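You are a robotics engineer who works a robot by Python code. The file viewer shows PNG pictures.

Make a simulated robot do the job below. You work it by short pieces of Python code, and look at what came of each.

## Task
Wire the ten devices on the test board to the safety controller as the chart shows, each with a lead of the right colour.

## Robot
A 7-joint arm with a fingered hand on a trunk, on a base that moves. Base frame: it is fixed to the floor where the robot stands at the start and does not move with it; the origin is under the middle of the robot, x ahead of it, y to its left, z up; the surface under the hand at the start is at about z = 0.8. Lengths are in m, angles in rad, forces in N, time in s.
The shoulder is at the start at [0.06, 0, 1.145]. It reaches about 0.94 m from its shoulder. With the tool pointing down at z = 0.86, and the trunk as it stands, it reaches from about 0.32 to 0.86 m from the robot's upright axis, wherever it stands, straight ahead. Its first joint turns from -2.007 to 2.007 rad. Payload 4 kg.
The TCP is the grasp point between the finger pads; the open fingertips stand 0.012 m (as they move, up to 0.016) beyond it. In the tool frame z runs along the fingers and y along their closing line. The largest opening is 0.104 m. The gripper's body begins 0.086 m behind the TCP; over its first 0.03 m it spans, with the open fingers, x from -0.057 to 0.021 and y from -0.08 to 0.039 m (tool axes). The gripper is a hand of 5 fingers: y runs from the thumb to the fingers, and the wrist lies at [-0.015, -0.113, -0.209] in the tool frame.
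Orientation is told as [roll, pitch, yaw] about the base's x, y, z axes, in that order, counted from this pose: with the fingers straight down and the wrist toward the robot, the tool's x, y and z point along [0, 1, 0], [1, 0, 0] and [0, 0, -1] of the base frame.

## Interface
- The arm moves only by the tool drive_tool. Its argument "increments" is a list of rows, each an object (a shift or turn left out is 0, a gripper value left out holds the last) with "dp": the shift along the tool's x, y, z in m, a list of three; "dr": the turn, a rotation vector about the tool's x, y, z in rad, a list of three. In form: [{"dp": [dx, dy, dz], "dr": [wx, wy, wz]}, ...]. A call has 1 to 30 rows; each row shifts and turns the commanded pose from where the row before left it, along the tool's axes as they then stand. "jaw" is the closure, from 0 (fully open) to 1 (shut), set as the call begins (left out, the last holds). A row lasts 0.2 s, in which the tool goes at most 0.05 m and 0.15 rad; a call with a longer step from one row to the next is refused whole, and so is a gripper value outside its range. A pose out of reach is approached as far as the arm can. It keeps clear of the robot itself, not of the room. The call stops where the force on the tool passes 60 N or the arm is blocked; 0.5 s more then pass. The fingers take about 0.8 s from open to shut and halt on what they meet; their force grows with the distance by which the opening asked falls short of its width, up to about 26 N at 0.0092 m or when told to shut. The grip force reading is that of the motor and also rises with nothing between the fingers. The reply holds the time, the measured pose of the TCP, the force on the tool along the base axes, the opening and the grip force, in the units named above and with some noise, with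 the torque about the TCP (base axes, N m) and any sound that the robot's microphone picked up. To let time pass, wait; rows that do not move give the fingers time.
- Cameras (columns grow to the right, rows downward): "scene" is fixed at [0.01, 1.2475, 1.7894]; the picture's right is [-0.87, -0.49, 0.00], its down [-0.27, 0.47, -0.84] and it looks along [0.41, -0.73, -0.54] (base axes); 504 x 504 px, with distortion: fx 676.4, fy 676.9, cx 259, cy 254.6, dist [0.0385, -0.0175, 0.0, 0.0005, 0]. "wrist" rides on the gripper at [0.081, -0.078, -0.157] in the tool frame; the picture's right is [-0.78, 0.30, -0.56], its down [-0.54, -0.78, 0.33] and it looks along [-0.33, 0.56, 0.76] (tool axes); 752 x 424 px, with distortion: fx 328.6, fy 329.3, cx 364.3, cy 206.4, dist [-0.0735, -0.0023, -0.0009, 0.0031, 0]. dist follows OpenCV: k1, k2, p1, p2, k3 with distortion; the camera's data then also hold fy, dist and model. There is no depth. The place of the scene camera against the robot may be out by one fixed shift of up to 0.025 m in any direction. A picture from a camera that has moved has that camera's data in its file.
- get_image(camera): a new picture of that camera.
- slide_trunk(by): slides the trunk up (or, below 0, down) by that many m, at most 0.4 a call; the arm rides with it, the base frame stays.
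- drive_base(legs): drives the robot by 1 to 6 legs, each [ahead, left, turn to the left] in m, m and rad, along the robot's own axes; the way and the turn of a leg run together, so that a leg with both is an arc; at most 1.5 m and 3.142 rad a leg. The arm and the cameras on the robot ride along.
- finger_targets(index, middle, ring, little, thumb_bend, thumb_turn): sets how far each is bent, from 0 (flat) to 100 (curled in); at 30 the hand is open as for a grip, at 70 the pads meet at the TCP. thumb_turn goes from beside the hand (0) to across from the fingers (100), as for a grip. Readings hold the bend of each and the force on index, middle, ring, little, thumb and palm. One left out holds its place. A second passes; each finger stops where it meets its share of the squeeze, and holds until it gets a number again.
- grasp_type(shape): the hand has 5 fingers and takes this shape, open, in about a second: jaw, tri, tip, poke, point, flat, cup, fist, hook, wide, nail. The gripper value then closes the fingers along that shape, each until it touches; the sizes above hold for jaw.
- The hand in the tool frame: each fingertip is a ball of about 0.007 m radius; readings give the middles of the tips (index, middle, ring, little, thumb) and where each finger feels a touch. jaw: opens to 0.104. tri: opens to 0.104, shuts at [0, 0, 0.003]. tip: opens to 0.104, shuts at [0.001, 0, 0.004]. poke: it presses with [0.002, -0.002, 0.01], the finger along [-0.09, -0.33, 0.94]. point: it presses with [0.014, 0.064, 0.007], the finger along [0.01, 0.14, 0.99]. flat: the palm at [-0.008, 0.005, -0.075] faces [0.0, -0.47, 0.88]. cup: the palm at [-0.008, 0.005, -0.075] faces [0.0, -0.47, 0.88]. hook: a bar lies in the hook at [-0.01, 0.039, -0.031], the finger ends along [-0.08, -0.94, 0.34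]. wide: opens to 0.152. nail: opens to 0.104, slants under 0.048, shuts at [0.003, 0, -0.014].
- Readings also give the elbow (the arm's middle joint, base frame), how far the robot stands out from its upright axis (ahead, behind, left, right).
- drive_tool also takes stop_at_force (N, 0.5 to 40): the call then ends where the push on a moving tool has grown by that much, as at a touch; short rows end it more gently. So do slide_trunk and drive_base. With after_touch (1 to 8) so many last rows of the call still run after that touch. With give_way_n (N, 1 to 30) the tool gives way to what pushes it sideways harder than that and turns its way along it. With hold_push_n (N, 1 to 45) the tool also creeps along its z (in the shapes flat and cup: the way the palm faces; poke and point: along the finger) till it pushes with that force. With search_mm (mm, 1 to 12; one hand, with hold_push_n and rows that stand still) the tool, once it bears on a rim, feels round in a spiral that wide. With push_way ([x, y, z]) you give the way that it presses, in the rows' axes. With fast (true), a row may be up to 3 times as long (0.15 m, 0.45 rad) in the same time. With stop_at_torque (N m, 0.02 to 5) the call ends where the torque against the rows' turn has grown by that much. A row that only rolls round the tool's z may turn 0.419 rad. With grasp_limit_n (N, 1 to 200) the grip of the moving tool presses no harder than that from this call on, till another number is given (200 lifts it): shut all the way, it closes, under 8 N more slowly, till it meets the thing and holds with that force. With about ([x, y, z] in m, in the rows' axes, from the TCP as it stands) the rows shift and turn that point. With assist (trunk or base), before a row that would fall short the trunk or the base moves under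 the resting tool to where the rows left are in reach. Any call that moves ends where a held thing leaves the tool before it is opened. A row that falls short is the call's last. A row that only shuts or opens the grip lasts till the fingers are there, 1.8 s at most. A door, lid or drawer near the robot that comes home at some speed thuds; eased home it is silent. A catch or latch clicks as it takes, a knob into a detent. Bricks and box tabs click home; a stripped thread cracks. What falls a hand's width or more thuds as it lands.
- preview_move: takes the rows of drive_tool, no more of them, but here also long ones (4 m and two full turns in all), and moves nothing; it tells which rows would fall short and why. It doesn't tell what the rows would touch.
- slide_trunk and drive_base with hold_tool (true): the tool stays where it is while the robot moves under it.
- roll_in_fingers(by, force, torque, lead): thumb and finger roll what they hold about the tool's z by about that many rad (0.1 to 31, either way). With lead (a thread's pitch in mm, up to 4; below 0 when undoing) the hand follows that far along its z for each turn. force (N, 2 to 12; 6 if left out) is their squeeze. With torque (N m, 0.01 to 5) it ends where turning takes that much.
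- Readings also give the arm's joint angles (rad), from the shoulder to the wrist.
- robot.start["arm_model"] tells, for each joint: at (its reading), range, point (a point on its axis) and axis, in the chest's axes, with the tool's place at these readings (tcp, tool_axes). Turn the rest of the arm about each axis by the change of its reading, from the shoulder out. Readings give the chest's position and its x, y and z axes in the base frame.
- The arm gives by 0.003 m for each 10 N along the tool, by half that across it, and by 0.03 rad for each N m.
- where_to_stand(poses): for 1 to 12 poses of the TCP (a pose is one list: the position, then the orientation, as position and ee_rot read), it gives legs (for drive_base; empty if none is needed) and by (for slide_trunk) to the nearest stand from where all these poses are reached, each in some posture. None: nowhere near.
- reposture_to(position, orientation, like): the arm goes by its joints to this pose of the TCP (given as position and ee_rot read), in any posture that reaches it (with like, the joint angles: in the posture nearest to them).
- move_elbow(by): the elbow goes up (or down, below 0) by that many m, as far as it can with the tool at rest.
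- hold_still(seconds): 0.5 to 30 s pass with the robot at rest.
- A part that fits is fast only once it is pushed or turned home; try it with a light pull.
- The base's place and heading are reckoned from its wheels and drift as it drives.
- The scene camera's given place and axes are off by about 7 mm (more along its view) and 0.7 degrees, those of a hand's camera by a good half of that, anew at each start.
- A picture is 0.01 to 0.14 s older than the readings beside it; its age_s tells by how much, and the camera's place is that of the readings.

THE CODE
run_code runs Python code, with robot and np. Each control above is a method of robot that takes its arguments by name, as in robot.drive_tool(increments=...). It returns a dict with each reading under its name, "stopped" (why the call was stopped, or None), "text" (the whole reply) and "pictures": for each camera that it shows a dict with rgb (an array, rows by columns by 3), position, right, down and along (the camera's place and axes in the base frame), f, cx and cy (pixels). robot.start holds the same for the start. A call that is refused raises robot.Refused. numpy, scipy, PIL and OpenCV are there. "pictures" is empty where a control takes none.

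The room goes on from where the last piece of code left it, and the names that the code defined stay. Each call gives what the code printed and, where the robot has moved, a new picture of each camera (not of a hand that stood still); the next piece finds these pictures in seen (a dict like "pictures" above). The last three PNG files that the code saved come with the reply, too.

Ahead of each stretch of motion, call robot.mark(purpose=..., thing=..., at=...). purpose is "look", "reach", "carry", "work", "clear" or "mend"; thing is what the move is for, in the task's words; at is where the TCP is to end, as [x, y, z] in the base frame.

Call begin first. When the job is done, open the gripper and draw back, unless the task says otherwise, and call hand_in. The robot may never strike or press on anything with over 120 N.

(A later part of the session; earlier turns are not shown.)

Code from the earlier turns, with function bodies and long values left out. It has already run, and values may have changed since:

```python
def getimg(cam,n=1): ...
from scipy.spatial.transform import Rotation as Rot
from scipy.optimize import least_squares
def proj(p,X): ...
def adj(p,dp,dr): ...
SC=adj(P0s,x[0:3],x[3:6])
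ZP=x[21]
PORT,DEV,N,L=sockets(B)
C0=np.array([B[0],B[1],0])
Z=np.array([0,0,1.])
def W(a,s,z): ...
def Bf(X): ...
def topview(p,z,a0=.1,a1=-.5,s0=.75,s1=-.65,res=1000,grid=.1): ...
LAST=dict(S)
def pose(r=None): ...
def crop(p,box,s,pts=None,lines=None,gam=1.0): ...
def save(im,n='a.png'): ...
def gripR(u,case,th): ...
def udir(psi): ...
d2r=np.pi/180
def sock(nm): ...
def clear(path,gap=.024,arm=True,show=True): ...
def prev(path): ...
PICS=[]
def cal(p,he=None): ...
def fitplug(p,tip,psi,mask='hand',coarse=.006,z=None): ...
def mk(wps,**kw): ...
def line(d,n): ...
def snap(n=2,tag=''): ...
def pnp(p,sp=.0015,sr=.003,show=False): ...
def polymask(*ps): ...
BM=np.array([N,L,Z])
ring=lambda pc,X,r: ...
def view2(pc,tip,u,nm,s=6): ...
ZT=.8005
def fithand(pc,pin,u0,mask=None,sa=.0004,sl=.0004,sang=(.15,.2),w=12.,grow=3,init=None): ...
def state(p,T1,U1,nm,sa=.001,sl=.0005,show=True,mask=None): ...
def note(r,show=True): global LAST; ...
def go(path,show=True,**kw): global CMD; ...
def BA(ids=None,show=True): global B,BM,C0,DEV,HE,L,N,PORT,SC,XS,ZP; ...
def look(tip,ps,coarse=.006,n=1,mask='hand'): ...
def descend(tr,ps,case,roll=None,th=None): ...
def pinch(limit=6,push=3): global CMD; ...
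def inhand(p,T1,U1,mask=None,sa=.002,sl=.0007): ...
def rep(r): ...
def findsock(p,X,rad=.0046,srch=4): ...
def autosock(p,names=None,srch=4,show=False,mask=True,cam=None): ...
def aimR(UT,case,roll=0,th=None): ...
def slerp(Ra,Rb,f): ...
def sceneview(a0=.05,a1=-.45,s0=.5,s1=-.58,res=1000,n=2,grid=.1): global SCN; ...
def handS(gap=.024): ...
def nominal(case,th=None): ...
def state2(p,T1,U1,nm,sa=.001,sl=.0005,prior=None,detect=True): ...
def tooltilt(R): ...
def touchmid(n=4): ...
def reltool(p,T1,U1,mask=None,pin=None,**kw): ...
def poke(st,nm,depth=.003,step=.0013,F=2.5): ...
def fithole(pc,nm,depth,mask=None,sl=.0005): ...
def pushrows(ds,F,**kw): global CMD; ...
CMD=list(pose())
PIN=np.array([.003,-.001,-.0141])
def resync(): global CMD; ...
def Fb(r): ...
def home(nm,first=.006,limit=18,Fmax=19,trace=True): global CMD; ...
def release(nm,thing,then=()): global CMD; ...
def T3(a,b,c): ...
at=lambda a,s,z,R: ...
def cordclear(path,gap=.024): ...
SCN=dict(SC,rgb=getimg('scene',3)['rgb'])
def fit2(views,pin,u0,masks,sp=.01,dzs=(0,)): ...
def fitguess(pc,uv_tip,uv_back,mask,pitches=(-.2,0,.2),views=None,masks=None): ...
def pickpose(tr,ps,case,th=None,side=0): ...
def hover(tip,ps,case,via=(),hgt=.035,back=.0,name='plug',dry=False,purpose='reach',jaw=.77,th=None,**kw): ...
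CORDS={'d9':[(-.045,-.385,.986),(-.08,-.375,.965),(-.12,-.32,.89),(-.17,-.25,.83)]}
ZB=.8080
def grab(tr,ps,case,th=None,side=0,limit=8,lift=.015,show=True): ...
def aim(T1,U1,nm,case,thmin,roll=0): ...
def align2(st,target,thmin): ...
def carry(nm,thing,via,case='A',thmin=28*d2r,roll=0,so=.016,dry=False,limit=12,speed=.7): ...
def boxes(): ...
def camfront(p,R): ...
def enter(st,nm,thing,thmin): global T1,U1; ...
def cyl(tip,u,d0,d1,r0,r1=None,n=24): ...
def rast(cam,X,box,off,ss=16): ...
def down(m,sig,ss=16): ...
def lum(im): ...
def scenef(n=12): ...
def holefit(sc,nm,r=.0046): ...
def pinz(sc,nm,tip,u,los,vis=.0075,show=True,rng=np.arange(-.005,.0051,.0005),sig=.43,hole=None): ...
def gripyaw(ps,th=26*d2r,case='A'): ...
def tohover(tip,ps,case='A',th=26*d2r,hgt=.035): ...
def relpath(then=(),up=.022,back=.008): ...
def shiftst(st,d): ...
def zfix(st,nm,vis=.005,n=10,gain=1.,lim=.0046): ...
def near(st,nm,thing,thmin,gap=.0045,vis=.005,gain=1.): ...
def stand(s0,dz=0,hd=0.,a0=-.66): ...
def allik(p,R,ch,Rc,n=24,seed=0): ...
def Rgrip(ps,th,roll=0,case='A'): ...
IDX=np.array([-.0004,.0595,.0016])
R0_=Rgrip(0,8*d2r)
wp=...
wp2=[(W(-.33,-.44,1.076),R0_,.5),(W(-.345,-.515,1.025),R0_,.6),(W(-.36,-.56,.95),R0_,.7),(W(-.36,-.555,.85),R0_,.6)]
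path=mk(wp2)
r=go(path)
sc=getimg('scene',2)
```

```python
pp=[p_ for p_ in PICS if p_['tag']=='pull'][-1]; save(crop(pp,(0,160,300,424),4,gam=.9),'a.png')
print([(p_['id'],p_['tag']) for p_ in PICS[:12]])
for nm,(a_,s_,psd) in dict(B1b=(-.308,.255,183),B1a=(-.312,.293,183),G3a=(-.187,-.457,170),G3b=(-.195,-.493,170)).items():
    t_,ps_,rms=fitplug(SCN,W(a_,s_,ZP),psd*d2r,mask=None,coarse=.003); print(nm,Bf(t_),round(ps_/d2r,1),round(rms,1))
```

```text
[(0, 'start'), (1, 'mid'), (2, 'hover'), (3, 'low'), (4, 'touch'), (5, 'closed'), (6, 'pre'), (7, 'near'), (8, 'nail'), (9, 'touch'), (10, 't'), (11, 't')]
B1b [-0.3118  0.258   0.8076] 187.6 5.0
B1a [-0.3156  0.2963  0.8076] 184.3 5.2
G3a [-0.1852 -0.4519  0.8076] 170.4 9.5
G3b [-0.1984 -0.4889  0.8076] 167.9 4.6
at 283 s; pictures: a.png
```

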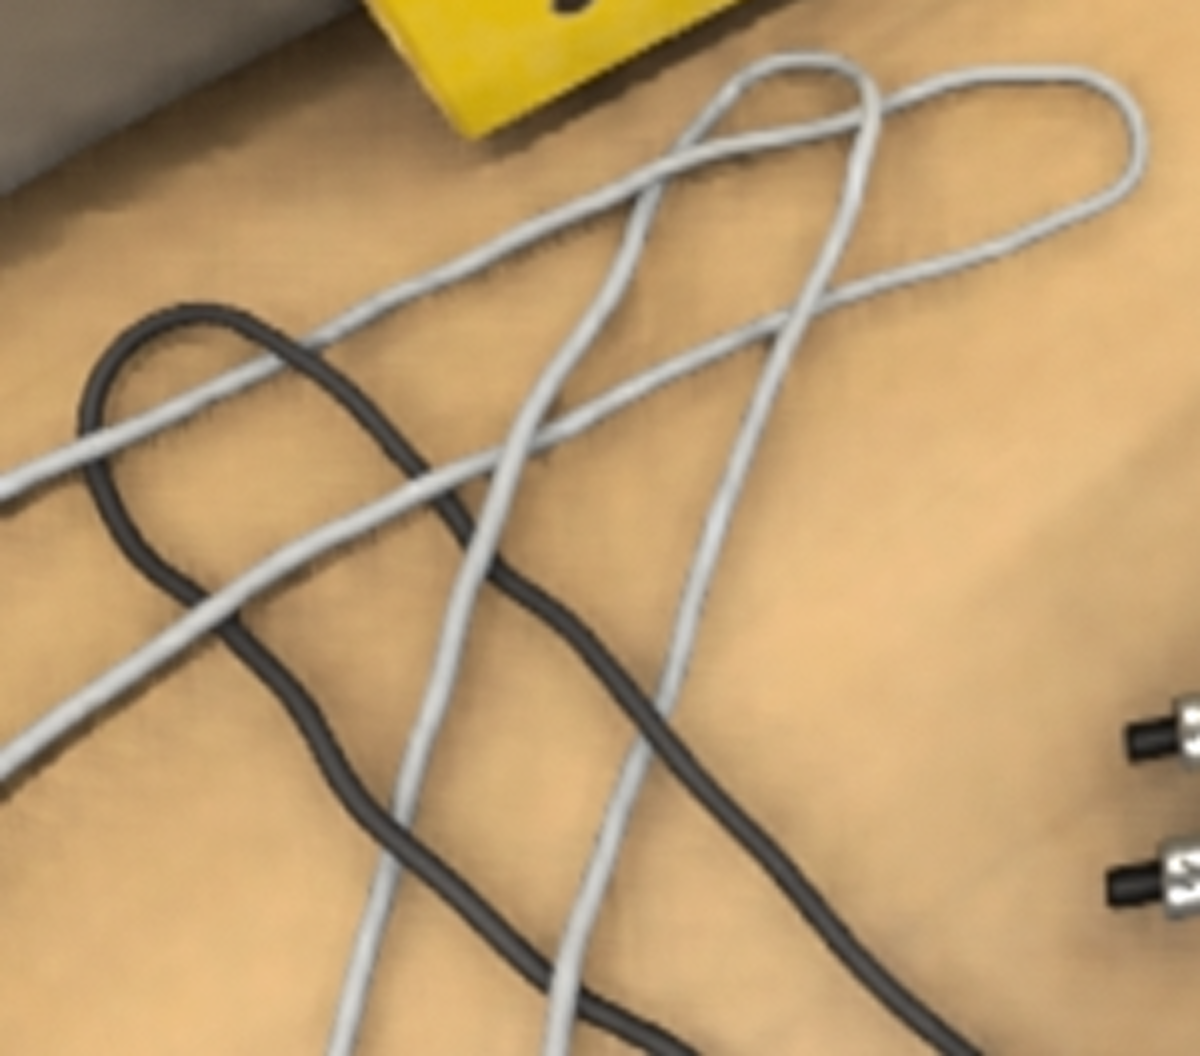

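```python
print(C0,N,L,BM,PORT[0],DEV[0],{k:v for k,v in SC.items() if k!='rgb'})
def RB(ps,th,roll=0):   # thumb on the right, hand leaning back over the side that tool x points to
    u=udir(ps); return Rot.from_rotvec(-u*roll).as_matrix()@gripR(u,'B',th)
poses={'G1scoop':(W(-.07,.065,.81),RB(0,22*d2r,4*d2r)),'G1lift':(W(-.08,.25,1.13),RB(-20*d2r,20*d2r)),'G1hang':(W(-.33,.47,1.11),RB(-30*d2r,10*d2r)),'G1lay':(W(-.40,.2,.85),RB(-30*d2r,10*d2r)),
 'G3b':pickpose(W(-.1984,-.489,ZP),168*d2r,'A',26*d2r),'B1b':pickpose(W(-.312,.258,ZP),187*d2r,'A',26*d2r),'G2hang':(W(-.13,.42,1.11),RB(-30*d2r,20*d2r))}
for k,(p_,R_) in poses.items():
    w=p_+R_@np.array([-.015,-.113,-.209]); print(k,[round(float(np.linalg.norm(w-(W(-.664,s0,1.142)+np.array([.06,0,0])))),3) for s0 in(-.346,-.25,-.2,-.15,0)])
```

```text
[0.7298 0.1671 0.    ] [ 0.9676 -0.2526  0.    ] [0.2526 0.9676 0.    ] [[ 0.9676 -0.2526  0.    ]
 [ 0.2526  0.9676  0.    ]
 [ 0.      0.      1.    ]] [0.7818 0.3663 0.845 ] [0.8274 0.5396 0.986 ] {'position': array([0.0119, 1.2536, 1.7746]), 'right': array([-0.8716, -0.4901,  0.0065]), 'down': array([-0.2688,  0.467 , -0.8424]), 'along': array([ 0.4098, -0.736 , -0.5388]), 'f': 676.4, 'cx': 259.0, 'cy': 254.6, 'fy': 676.9, 'dist': array([ 0.0385, -0.0175,  0.    ,  0.0005,  0.    ]), 'model': 'radial', 'age_s': 0.095}
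G1scoop [0.571, 0.528, 0.511, 0.498, 0.49]
G1lift [0.684, 0.618, 0.587, 0.559, 0.496]
G1hang [0.762, 0.673, 0.628, 0.583, 0.455]
G1lay [0.47, 0.381, 0.336, 0.292, 0.183]
G3b [0.62, 0.671, 0.701, 0.734, 0.842]
B1b [0.685, 0.619, 0.588, 0.56, 0.496]
G2hang [0.794, 0.713, 0.673, 0.634, 0.527]
at 283 s; pictures: none, as the robot has not moved
```

```python
def plugline(s):
    d=np.linspace(0,.11,56); r=np.where(d<.0112,.0074,np.where(d<.028,.00675,np.where(d<.044,.00675-(d-.028)/.016*.004,.0023)))
    z=.845-np.maximum(0,d-.044)*.3
    return np.stack([-d,np.full_like(d,s),z],1),r
for gap in(.008,.018,.025):
    H=handS(gap)
    for roll in(0,4,8,12):
        T_,U_=nominal('A',29.5*d2r); R=Rgrip(0,29.5*d2r,roll*d2r); p=sock('p8')+N*.0108-R@T_
        Xb=(H[:,:3]@R.T+p-C0)@BM.T; o=[]
        for s in(Bf(sock('p7'))[1],Bf(sock('p9'))[1]):
            P,r_=plugline(s); d=np.linalg.norm(Xb[:,None]-P[None],axis=2)-H[:,3:]-r_[None]; o.append((round(float(d.min()*1000),1),int(d.min(1).argmin())))
        print(gap,roll,'left',o[0],'right',o[1])
```

```text
0.008 0 left (-1.2, 3) right (6.8, 9)
0.008 4 left (1.1, 3) right (4.8, 9)
0.008 8 left (3.5, 3) right (2.5, 10)
0.008 12 left (6.0, 3) right (-0.5, 10)
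0.018 0 left (-4.1, 3) right (3.4, 9)
0.018 4 left (-1.3, 3) right (1.0, 9)
0.018 8 left (1.5, 3) right (-1.2, 9)
0.018 12 left (4.3, 3) right (-3.1, 9)
0.025 0 left (-5.3, 3) right (1.5, 9)
0.025 4 left (-2.3, 3) right (-1.2, 9)
0.025 8 left (0.8, 3) right (-3.8, 9)
0.025 12 left (3.2, 2) right (-6.1, 9)
at 283 s; pictures: none, as the robot has not moved
```

```python
def rereg(pics,srch=14):
    """after a base move: shift my model of the room into the frame of the readings"""
    global C0,N,L,BM,PORT,DEV,SC
    for p in pics: autosock(p,srch=srch,show=True)
    pics=[p for p in pics if p['obs']]; cs=[cal(p) for p in pics]
    def G(v,X): return (np.asarray(X)-C0)@Rot.from_rotvec([0,0,v[2]]).as_matrix().T+C0+np.array([v[0],v[1],0])
    def f(x):
        o=[]
        for i,(p,c) in enumerate(zip(pics,cs)):
            d=x[3+6*i:9+6*i]; ks=list(p['obs']); o+=[d[:3]/.001,d[3:]/.002,(proj(adj(c,d[:3],d[3:]),G(x,[sock(k) for k in ks]))-np.array([p['obs'][k] for k in ks])).ravel()/.15]
        return np.concatenate(o+[x[:3]/[.02,.02,.03]])
    o=least_squares(f,np.zeros(3+6*len(pics)),x_scale=.001,loss='soft_l1',f_scale=2); v=o.x[:3]
    print('room shift',(BM@np.r_[v[:2],0]*1000).round(1),'yaw',round(v[2]*1000,1),'mrad; nuisance',(o.x[3:]*1000).round(1),'cost',round(o.cost,1))
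    Rz=Rot.from_rotvec([0,0,v[2]]).as_matrix()
    PORT=G(v,PORT); DEV=G(v,DEV); SC=dict(SC,position=G(v,SC['position']),right=Rz@SC['right'],down=Rz@SC['down'],along=Rz@SC['along'])
    C0=G(v,C0); N=Rz@N; L=Rz@L; BM=np.array([N,L,Z])
resync()
robot.mark(purpose='clear',thing='yellow lead laid on the table',at=[float(v) for v in W(-.31,-.42,.99)])
path=[tuple(CMD)]*4+mk([(W(-.355,-.55,.90),R0_,.7),(W(-.31,-.42,.99),Rgrip(50*d2r,10*d2r),1.)])[1:]
r=go(path,jaw=.35)
sc=getimg('scene',2); save(crop(sc,(340,170,504,370),4,gam=.85),'a.png')
```

```text
t 286.7 B [-310.6 -418.   987.9] F [-0.3  0.1  0.5] gap 0.0668 ff [0.1, 0.0, 0.0, 0.1, 0.0]
at 287 s; pictures: scene, wrist, a.png
```

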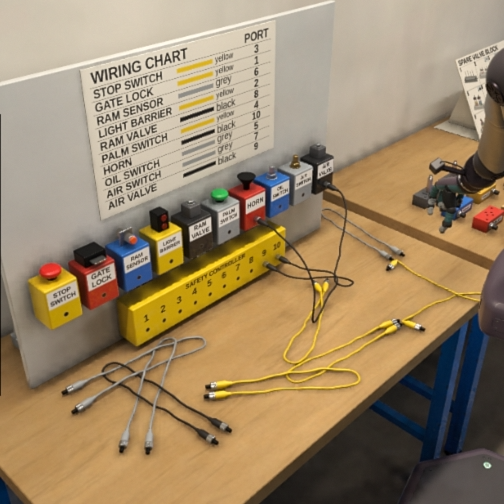

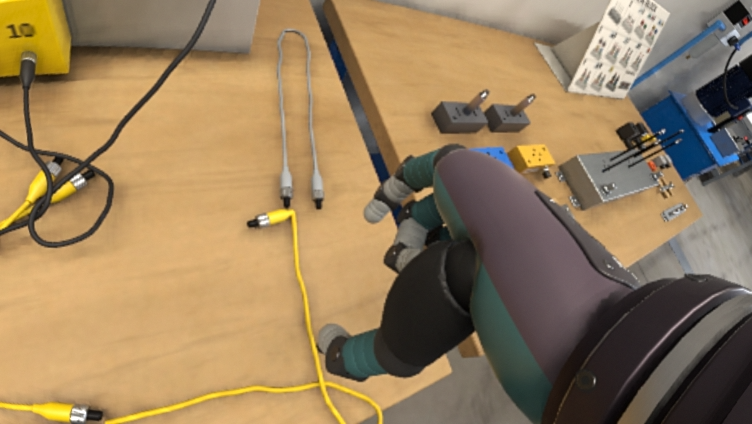

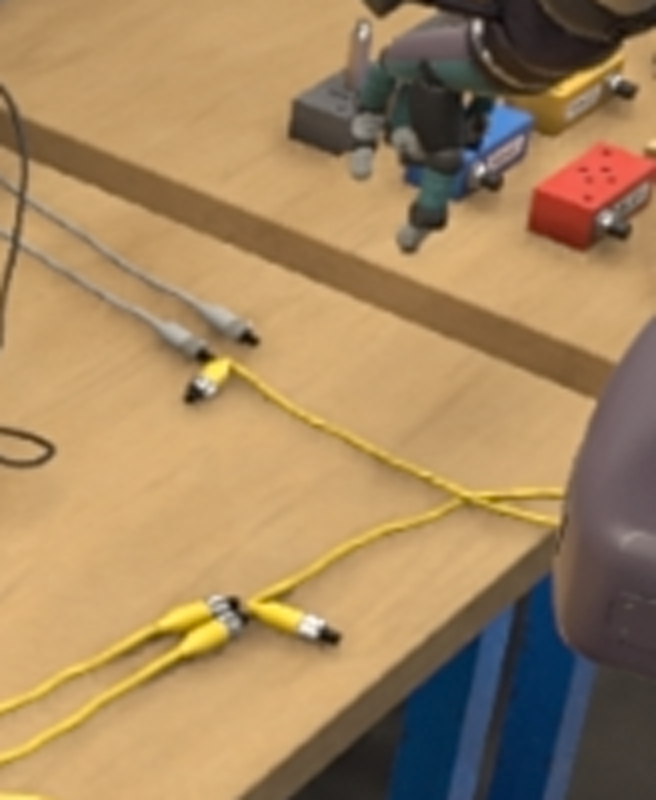

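```python
k0=snap(2,'before drive'); save(crop(k0,(200,300,460,424),4),'b.png')
d=L*.11
robot.mark(purpose='reach',thing='loop of the woven grey lead',at=[float(v) for v in W(-.07,.065,.81)])
r=note(robot.drive_base(legs=[[float(d[0]),float(d[1]),0.]])); print(r['robot x, y, heading']); resync()
k1=snap(2,'after drive')
save(sceneview(a0=.12,a1=-.55,s0=.58,s1=-.62,res=1100,n=6,grid=.05),'a.png')
```

```text
t 288.2 B [-309.6 -308.   988.6] F [0.2 0.8 0. ] gap 0.0668 ff [0.1, 0.0, 0.0, 0.1, 0.0]  
[0.0284, 0.1032, 0.006]
at 288 s; pictures: scene, wrist, b.png, a.png
```

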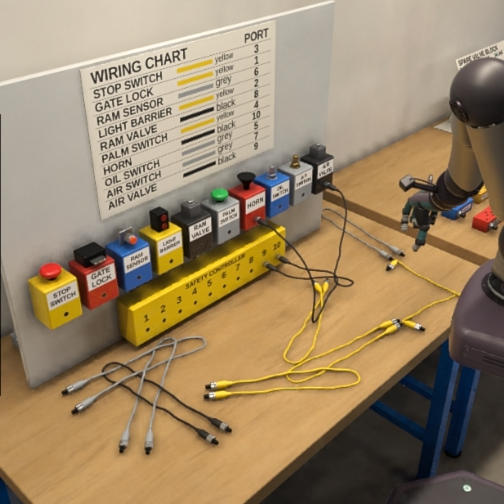

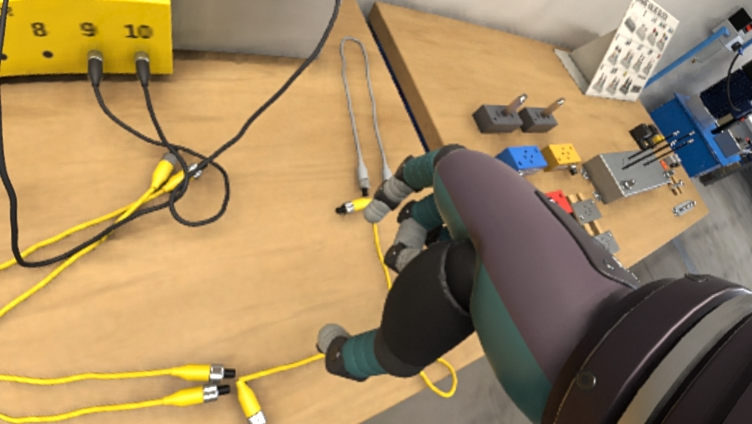

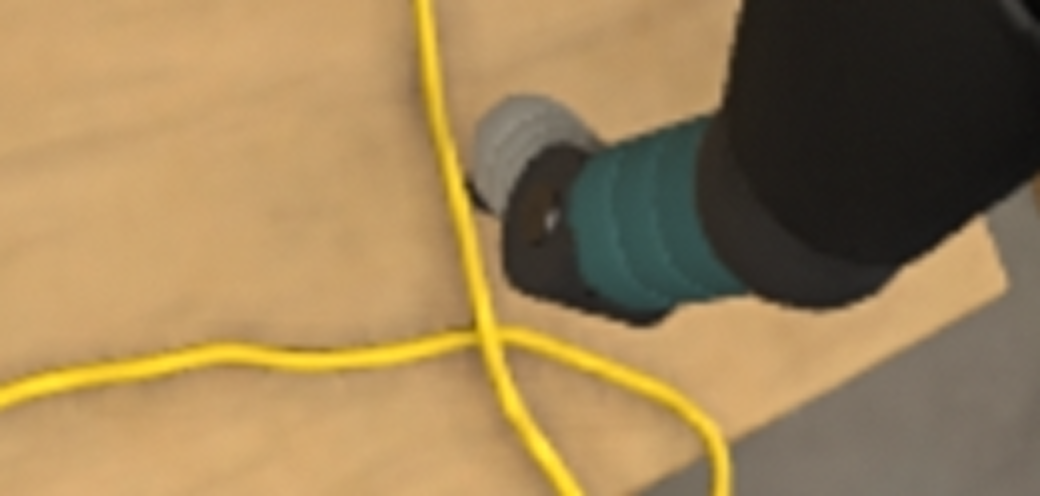

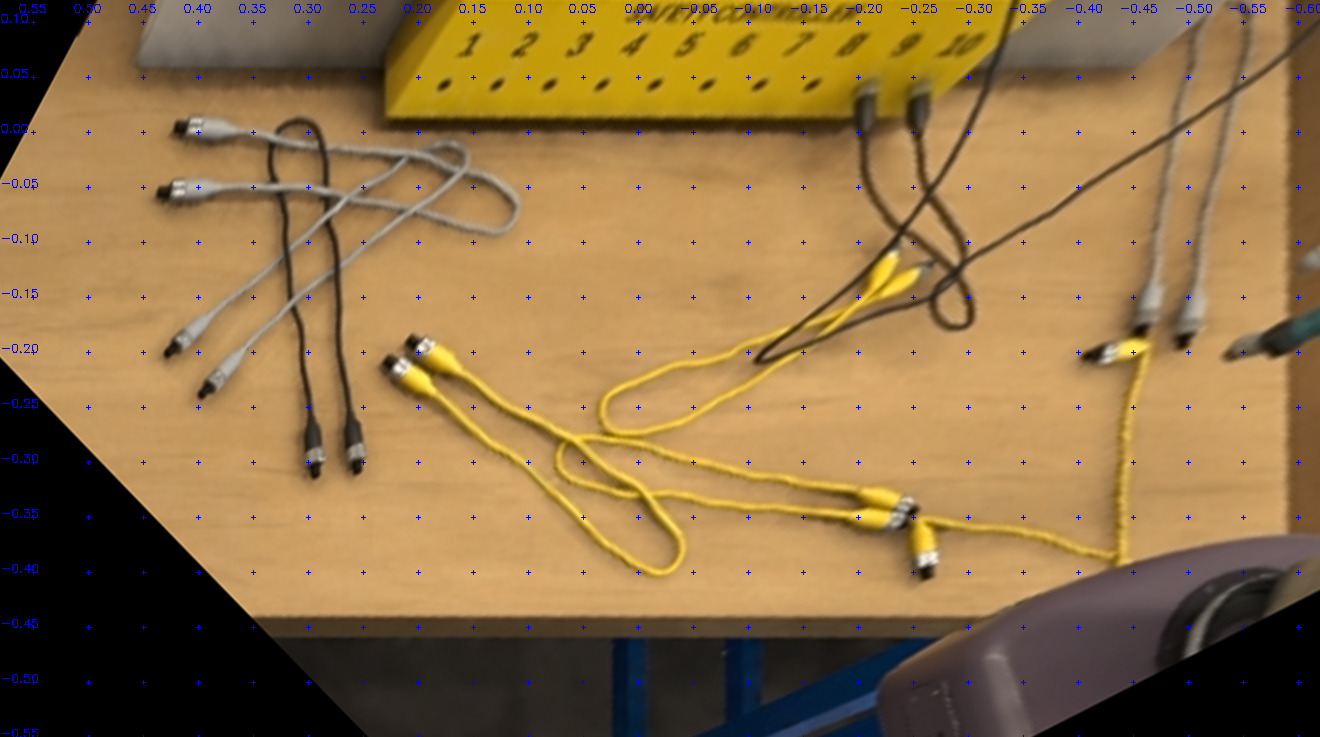

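```python
CORDS['d6']=[(-.045,-.128,.986),(-.10,-.125,.93),(-.16,-.11,.87),(-.22,-.09,.825)]
Rd=RB(0,24*d2r,4*d2r); Xf=W(-.066,.128,ZT+.007); pd_=Xf-Rd@IDX
wp=[(W(-.31,-.13,.975),Rgrip(105*d2r,0*d2r),1.),(W(-.19,.04,.92),RB(-25*d2r,20*d2r),1.),(pd_+Z*.035-N*.008,Rd,.6)]
path=mk(wp); SHAPE='tip'; clear(path,.07); cordclear(path,.07); SHAPE='nail'; prev(path[:31])
r=go(path,jaw=0)
k2=snap(2,'loop'); rereg([k2]); autosock(k2); pc=pnp(k2,show=True)
save(topview(pc,.8027,a0=.02,a1=-.14,s0=.26,s1=.04,res=3500,grid=.02),'a.png')
p_,R_=pose(); print([Bf(p_+R_@np.array(r['fingertips'][i])) for i in(0,4)])
```

```text
rows 24 near(d,row,sphere/52): {} ik 0.0033 q [-0.2   0.98 -0.1   1.53 -1.6  -0.45  0.46]
   cords {}
preview: every row is in reach
fingertips at the last pose, as now bent (base frame): [[0.684, 0.292, 0.845], [0.662, 0.256, 0.895], [0.674, 0.251, 0.909], [0.681, 0.248, 0.92], [0.664, 0.213, 0.852]]
t 293.5 B [-76.8  70.5 846.8] F [-0.2  0.  -0.2] gap 0.1 ff [0.0, 0.1, 0.0, 0.0, 0.1]  
loop p5 [1.1 0.6] q0.99 s0.95| d0 [0.8 0.4] q0.99 s0.99| d1 [1.  0.4] q0.99 s0.89| d2 [1.4 0.5] q0.94 s0.97| d3 [1.7 0.5] q0.99 s0.97| 
room shift [ 0.2 -0.1  0. ] yaw -1.1 mrad; nuisance [-0.   0.  -0.9  0.3 -0.3  0. ] cost 1.0
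pnp 5 shift [-0.04  0.01 -1.11] turn [ 0.2 -1.  -0.1] rms px 0.04
[array([-0.0776,  0.1284,  0.8403]), array([-0.0766,  0.0103,  0.8502])]
at 293 s; pictures: scene, wrist, a.png
```

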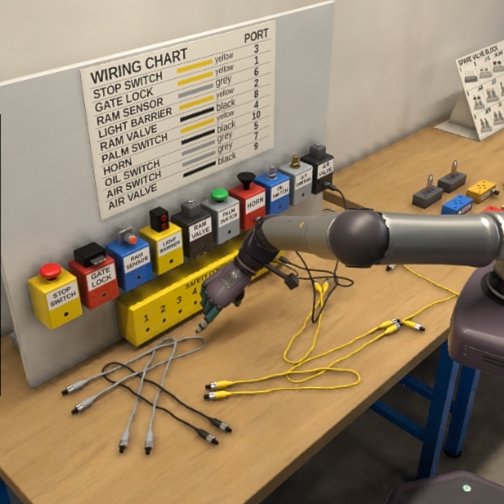

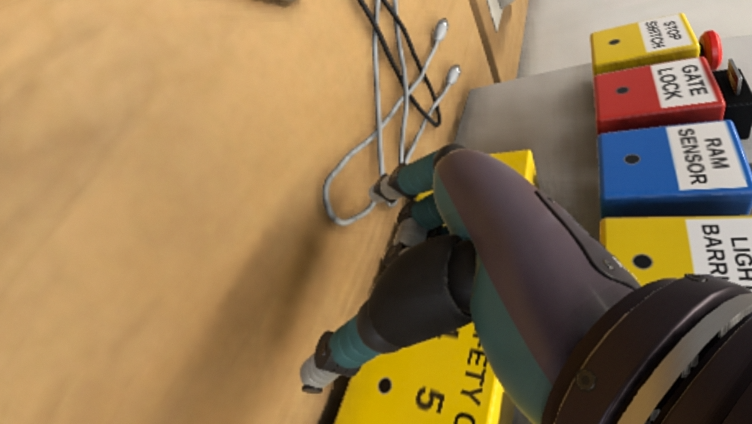

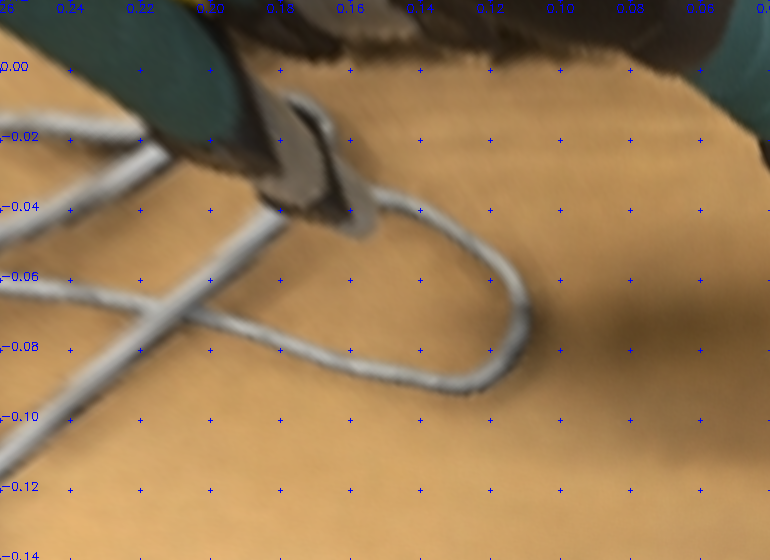

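```python
def scoop(Xf,Rd,Rn,drag,thing):
    pd_=Xf-Rd@IDX; dirn=drag/np.linalg.norm(drag)
    robot.mark(purpose='reach',thing=thing,at=[float(v) for v in pd_])
    r=go(mk([(pd_+Z*.012,Rd,.5),(pd_+Z*.001,Rd,.25)]),show=False)
    robot.mark(purpose='work',thing='hook the '+thing,at=[float(v) for v in pd_+drag])
    path=[tuple(CMD)]*3+mk([(CMD[0]+drag,CMD[1],.25)])[1:]
    r=go(path,hold_push_n=3,push_way=[float(v) for v in CMD[1].T@-Z])
    p_,R_=pose(); ib=p_+R_@np.array(r['fingertips'][0]); print('index',Bf(ib)); ka=snap(1,'hooked')
    ap=ib+dirn*.0176; ap[2]=ZB; pn=ap-Rn@PIN
    r=go(mk([(CMD[0]+Z*.003-dirn*.012,CMD[1],.6),(pn+Z*.014,Rn,.6)]),jaw=.82); rep(r)
    kb=snap(1,'scooped'); save(np.concatenate([crop(ka,(290,150,440,320),4,gam=.8),crop(kb,(290,150,440,320),4,gam=.8)],1),'a.png')
scoop(W(-.071,.129,ZT+.007),Rd,RB(0,20*d2r),-L*.028,'loop of the woven grey lead')
```

```text
t 297.1 B [-72.3  43.1 812. ] F [0.1 0.8 3.9] gap 0.0991 ff [3.1, 0.0, 0.0, 0.0, 0.0]  touch [(0, [1.7, 61.4, 7.0])] 
index [-0.0719  0.1009  0.8063]
t 298.7 B [-65.4  84.4 807.2] F [ 0.8  0.2 -0.6] gap 0.0258 ff [0.0, 0.0, 0.0, 0.1, 0.1]  
   off by [-1.1  0.2 -2.6] mm 0.006 rad q [-0.719, 1.443, -1.004, 1.407, -1.0, -1.117, 0.719]
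      tips [  3.4  17.3 -14.2   1.9 -19.  -14.6]
at 299 s; pictures: scene, wrist, a.png
```

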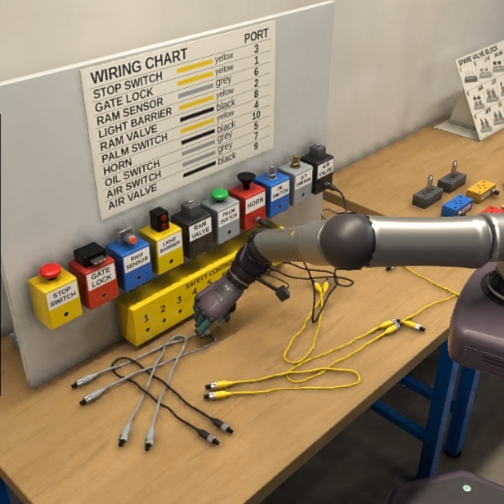

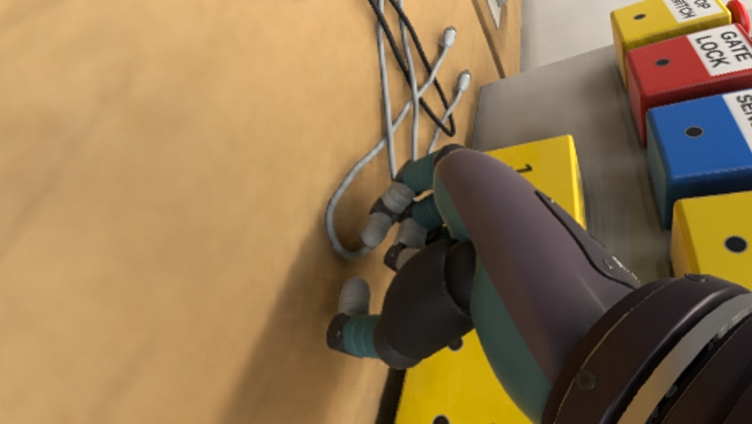

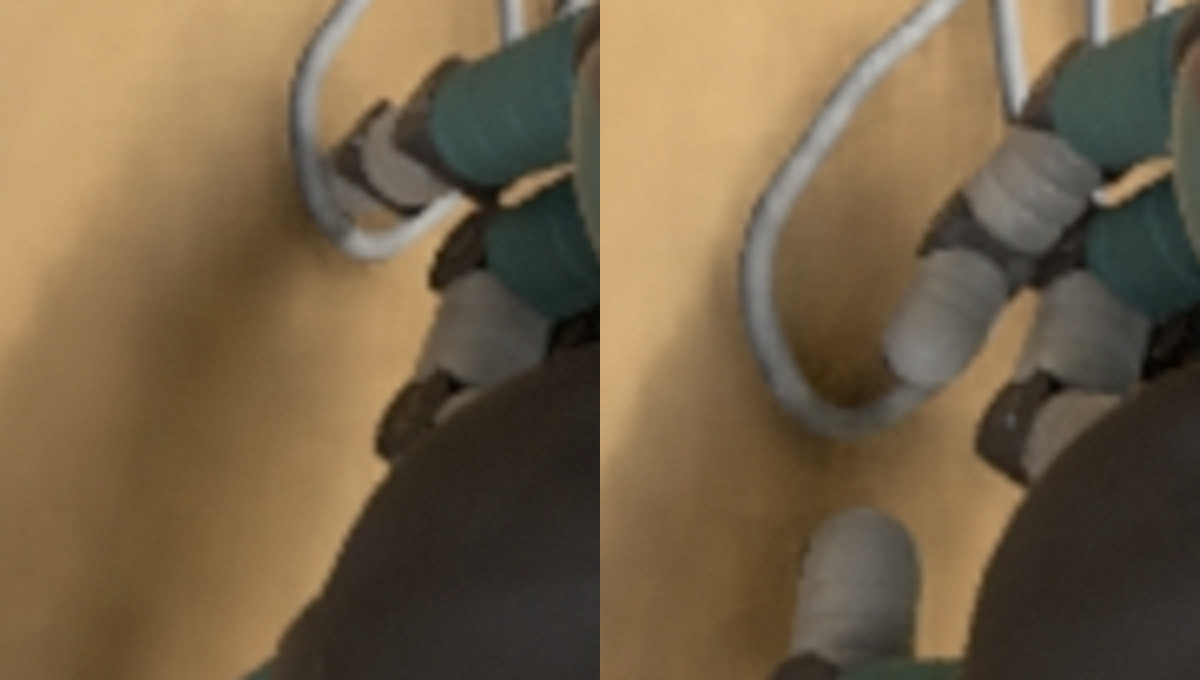

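```python
k2=snap(2,'loop'); autosock(k2); pc=pnp(k2,show=True)
save(topview(pc,.8027,a0=-.02,a1=-.13,s0=.16,s1=.02,res=5000,grid=.01),'a.png')
p_,R_=pose(); print([Bf(p_+R_@np.array(LAST['fingertips'][i])) for i in(0,4)])
```

```text
pnp 3 shift [ 0.35 -1.73  0.07] turn [ 0.9 -0.2  0.4] rms px 0.03
[array([-0.0735,  0.1018,  0.8193]), array([-0.0721,  0.0655,  0.8203])]
at 299 s; pictures: a.png
```

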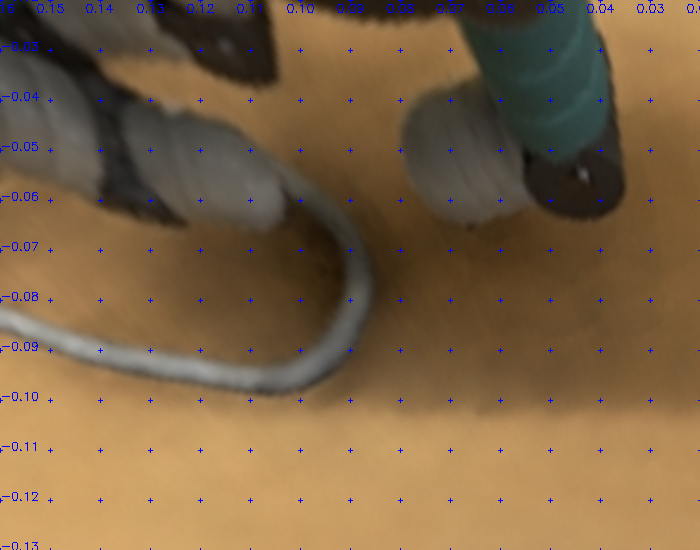

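```python
Rn=RB(0,14*d2r); ap=W(-.076,.0895,ZB); pn=ap-Rn@PIN
path=mk([(pn+Z*.003,Rn,.3)]); clear(path)
r=go(path,show=False)
dn=[float(v) for v in Rn.T@-Z]
r=go([tuple(CMD)]*5,hold_push_n=3,push_way=dn); rep(r)
r=go([tuple(CMD)]*8,hold_push_n=3,push_way=dn,jaw=1,grasp_limit_n=5); rep(r)
ka=snap(1,'shut')
r=go(line(Z*.024,3)); rep(r)
kb=snap(1,'lifted'); save(np.concatenate([crop(ka,(290,190,420,330),4,gam=.8),crop(kb,(290,190,420,330),4,gam=.8)],1),'a.png')
```

```text
rows 5 near(d,row,sphere/52): {'table': (0.003, 5, 0)} ik 0.0 q [-0.49  1.27 -0.61  1.32 -1.38 -0.9   0.75]
t 302.4 B [-69.7  90.  794.5] F [0.3 0.4 1.9] gap 0.0191 ff [5.1, 0.0, 0.1, 0.0, 0.4]  touch [(0, [5.9, 13.0, -8.4]), (4, [7.9, -11.9, -7.4])] 
   off by [-0.  -0.5 -3.5] mm 0.009 rad q [-0.677, 1.466, -0.986, 1.326, -1.079, -1.147, 0.831]
      tips [  3.1  16.8 -13.9   2.8 -17.  -14.3]
t 304.5 B [-70.2  89.8 794.9] F [0.2 1.3 3.4] gap 0.0014 ff [3.1, 0.0, 0.1, 0.0, 0.1]  touch [(0, [6.9, 7.7, -7.2])] 
      tips [  4.3   5.4 -15.1   2.3 -10.4 -15.9]
t 305.7 B [-71.   89.3 815.5] F [-0.3  0.4  0. ] gap 0.0 ff [0.0, 0.0, 0.0, 0.0, 0.0]  
   off by [-0.8 -0.5 -3.4] mm 0.0 rad q [-0.689, 1.422, -1.005, 1.351, -1.115, -1.164, 0.852]
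      tips [  3.8   3.5 -14.5   1.3  -9.8 -16.3]
at 306 s; pictures: scene, wrist, a.png
```

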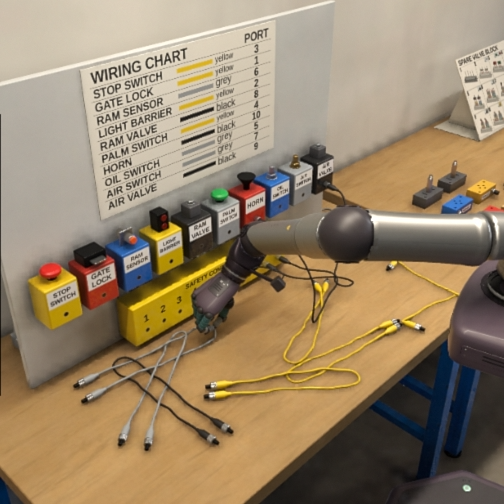

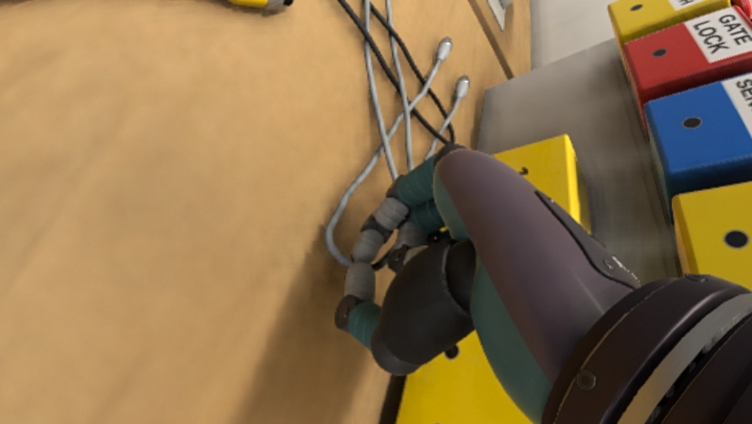

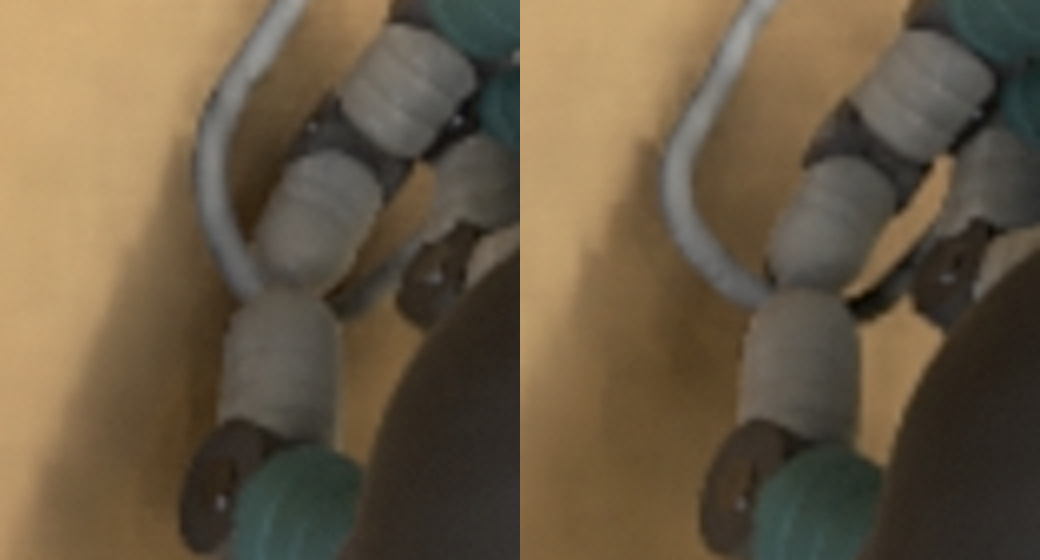

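```python
Rl=RB(-10*d2r,20*d2r)
robot.mark(purpose='work',thing='lift the grey lead out of the weave',at=[float(v) for v in W(-.08,.25,1.13)])
path=mk([(W(-.075,.13,.90),Rl,.45),(W(-.08,.19,.965),Rl,.45)]); clear(path,0)
r=go(path,grasp_limit_n=12); rep(r)
sc=getimg('scene',4); save(crop(sc,(50,250,270,460),5,gam=.9),'a.png')
```

```text
rows 12 near(d,row,sphere/52): {'table': (0.024, 0, 0)} ik 0.0 q [-0.65  0.9  -0.49  1.36 -1.81 -0.55  1.29]
t 308.6 B [-79.2 188.9 964. ] F [ 0.4  0.2 -1.3] gap 0.0 ff [0.0, 0.1, 0.0, 0.1, 0.0]  
      tips [  5.2   4.5 -12.1   2.7  -9.7 -14.9]
at 309 s; pictures: scene, wrist, a.png
```

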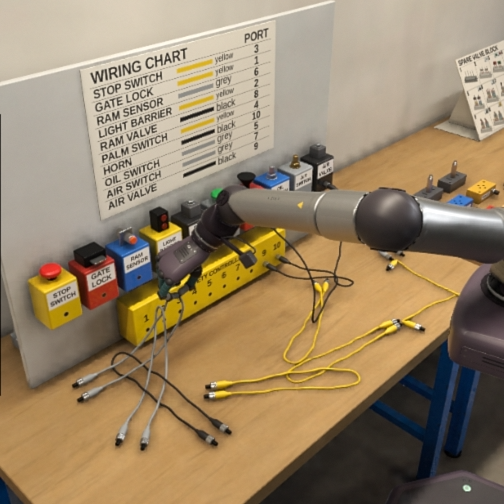

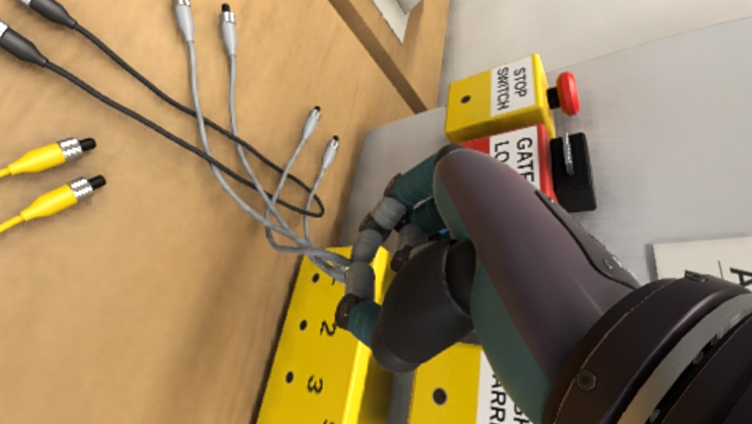

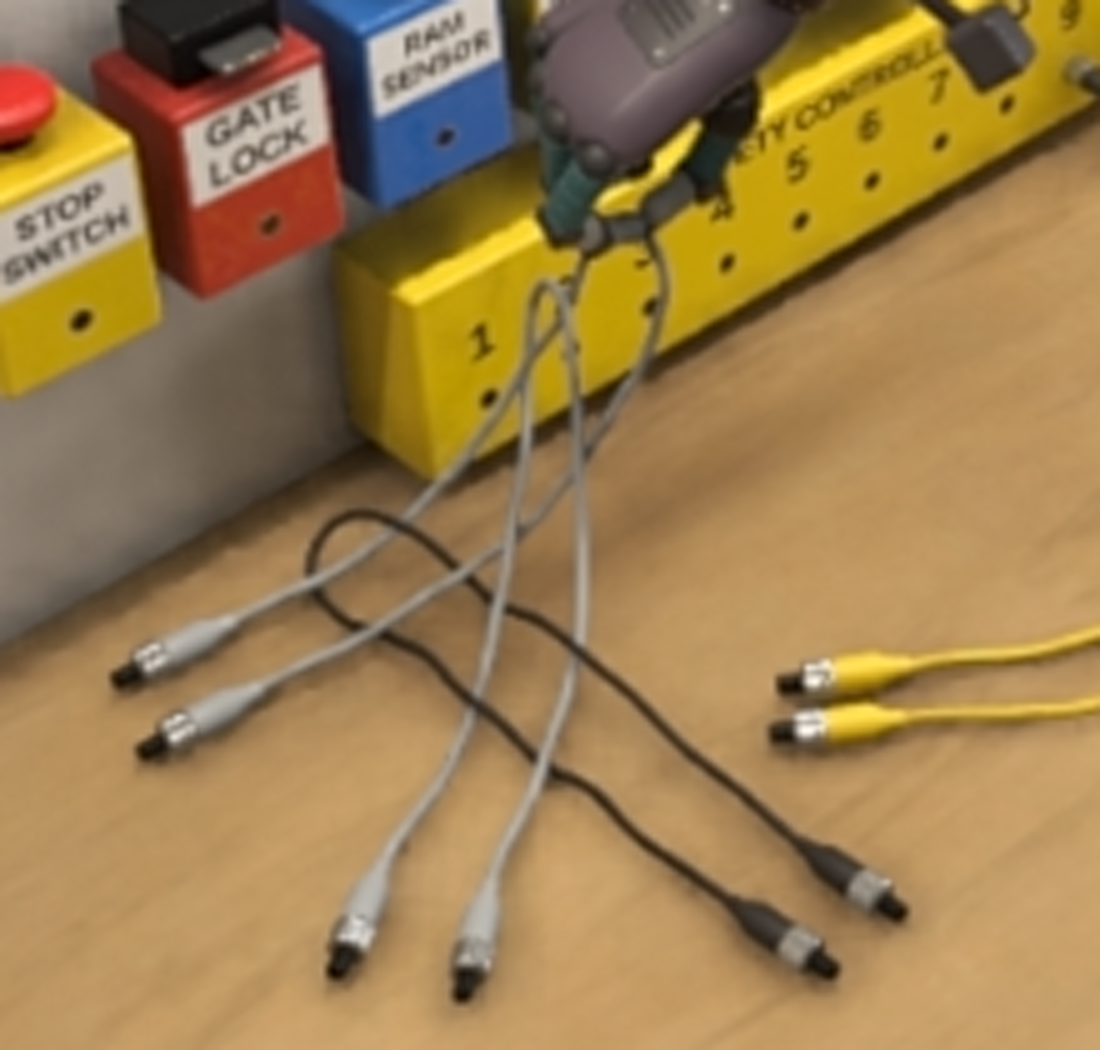

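```python
Rl=RB(-15*d2r,20*d2r)
path=mk([(W(-.082,.235,1.04),Rl,.4),(W(-.085,.26,1.10),Rl,.35)]); clear(path,0)
r=go(path); rep(r)
sc=getimg('scene',2); save(crop(sc,(50,190,270,460),4,gam=.9),'a.png')
```

```text
rows 13 near(d,row,sphere/52): {} ik 0.0 q [-0.83  0.86 -0.73  1.08 -2.17 -0.75  1.94]
t 311.8 B [ -83.5  259.4 1098.4] F [ 0.4 -0.4 -0.6] gap 0.0 ff [0.0, 0.0, 0.0, 0.0, 0.1]  
      tips [  4.1   3.8 -12.9   1.8  -9.9 -15. ]
at 312 s; pictures: scene, wrist, a.png
```

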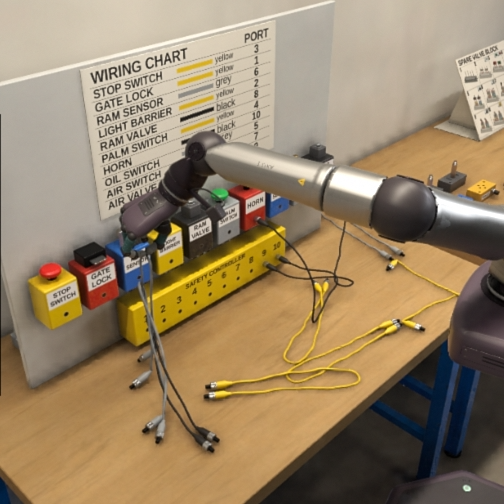

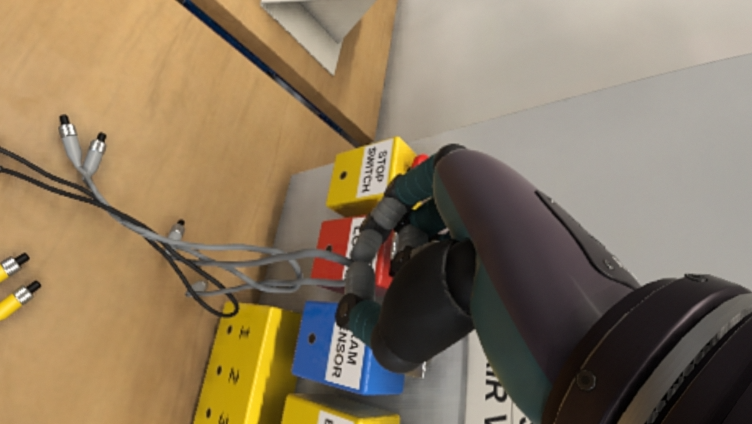

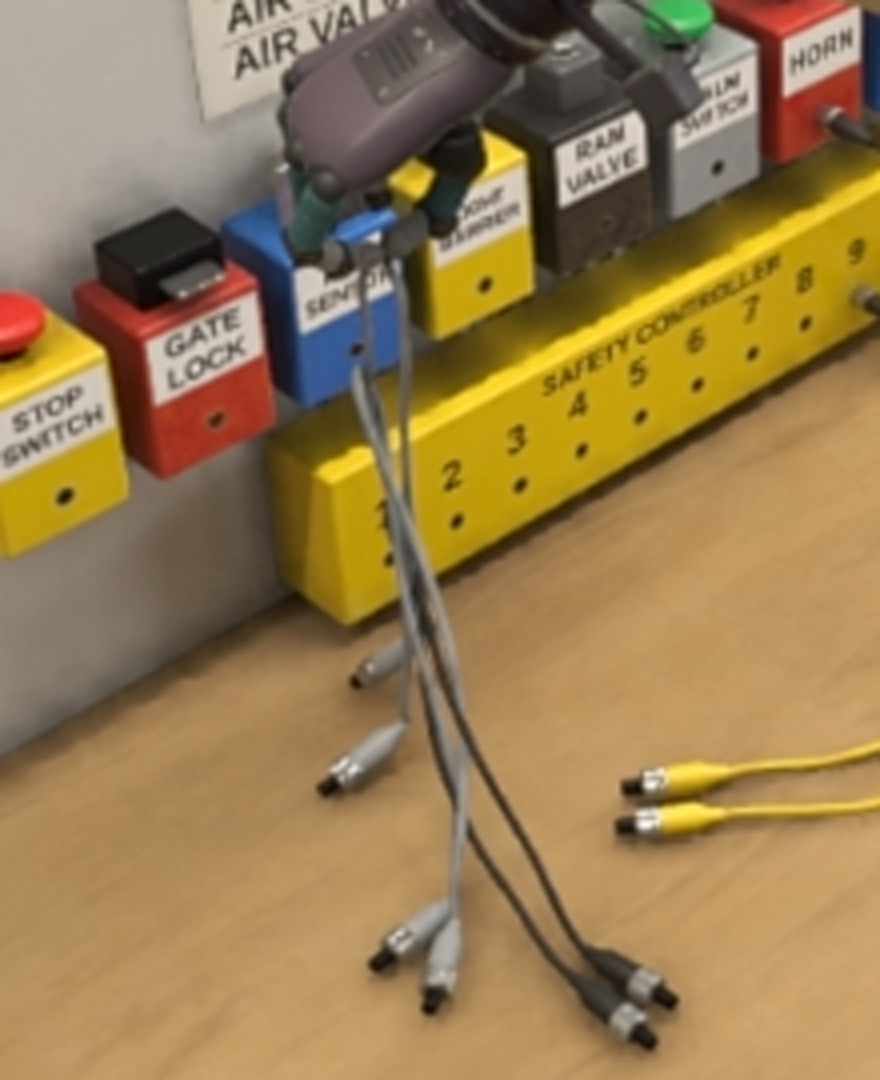

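```python
Rl=RB(-25*d2r,25*d2r,-10*d2r)
path=mk([(W(-.09,.255,1.17),Rl,.35),(W(-.095,.25,1.235),Rl,.35)]); clear(path,0); prev(path)
r=go(path); rep(r)
sc=getimg('scene',1); save(crop(sc,(50,130,270,460),3,gam=.9),'a.png')
```

```text
rows 13 near(d,row,sphere/52): {} ik 0.0 q [-1.01  0.69 -0.92  1.12 -2.31 -0.68  2.21]
preview: every row is in reach
fingertips at the last pose, as now bent (base frame): [[0.697, 0.441, 1.243], [0.683, 0.435, 1.289], [0.689, 0.423, 1.301], [0.695, 0.416, 1.31], [0.689, 0.43, 1.244]]
t 315.5 B [ -92.3  250.3 1232.9] F [-0.3 -0.2 -0.8] gap 0.0 ff [0.0, 0.0, 0.0, 0.1, 0.0]  
   off by [ 2.7  0.3 -2.1] mm 0.011 rad q [-1.14, 0.99, -1.529, 1.112, -1.682, -0.974, 2.044]
      tips [  5.4   4.  -13.2   2.9  -9.4 -14.5]
at 315 s; pictures: scene, wrist, a.png
```

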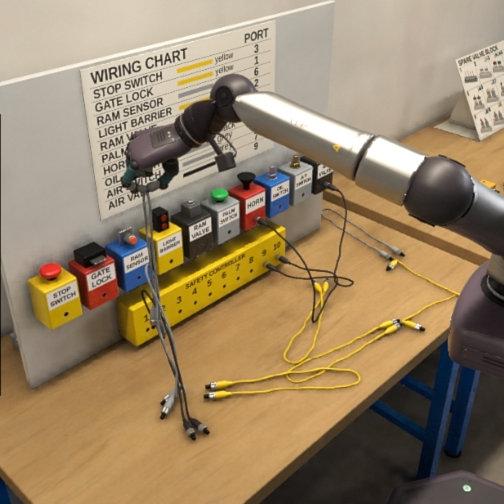

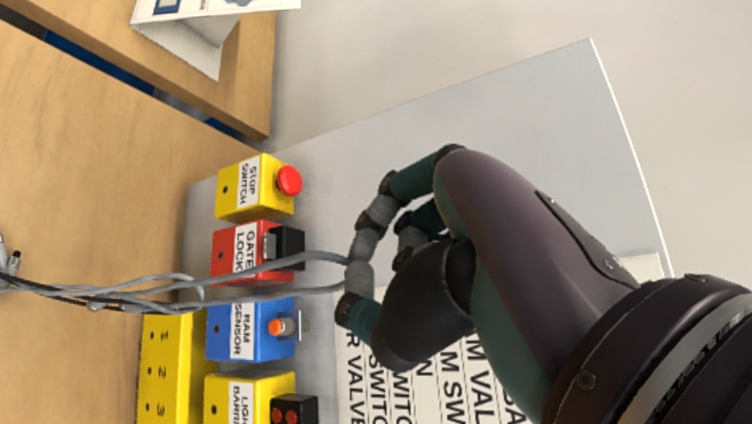

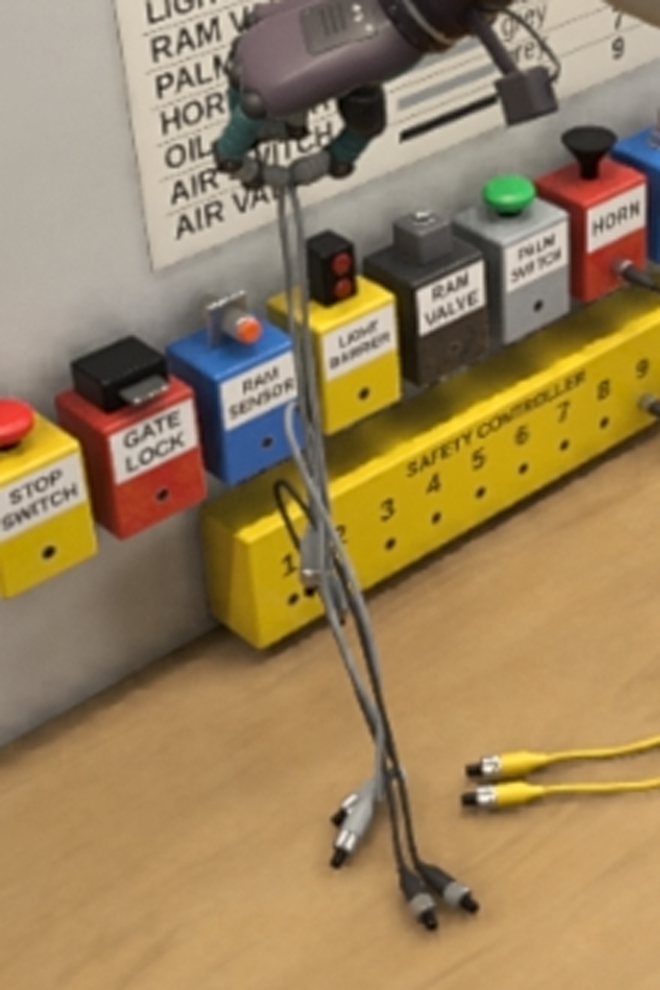

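```python
sc=getimg('scene',6); save(crop(sc,(120,250,230,445),6,gam=.8),'a.png')
p=snap(3,'bundle'); save(crop(p,(0,220,260,340),5,gam=.8),'b.png')
```

```text
at 317 s; pictures: a.png, b.png
```

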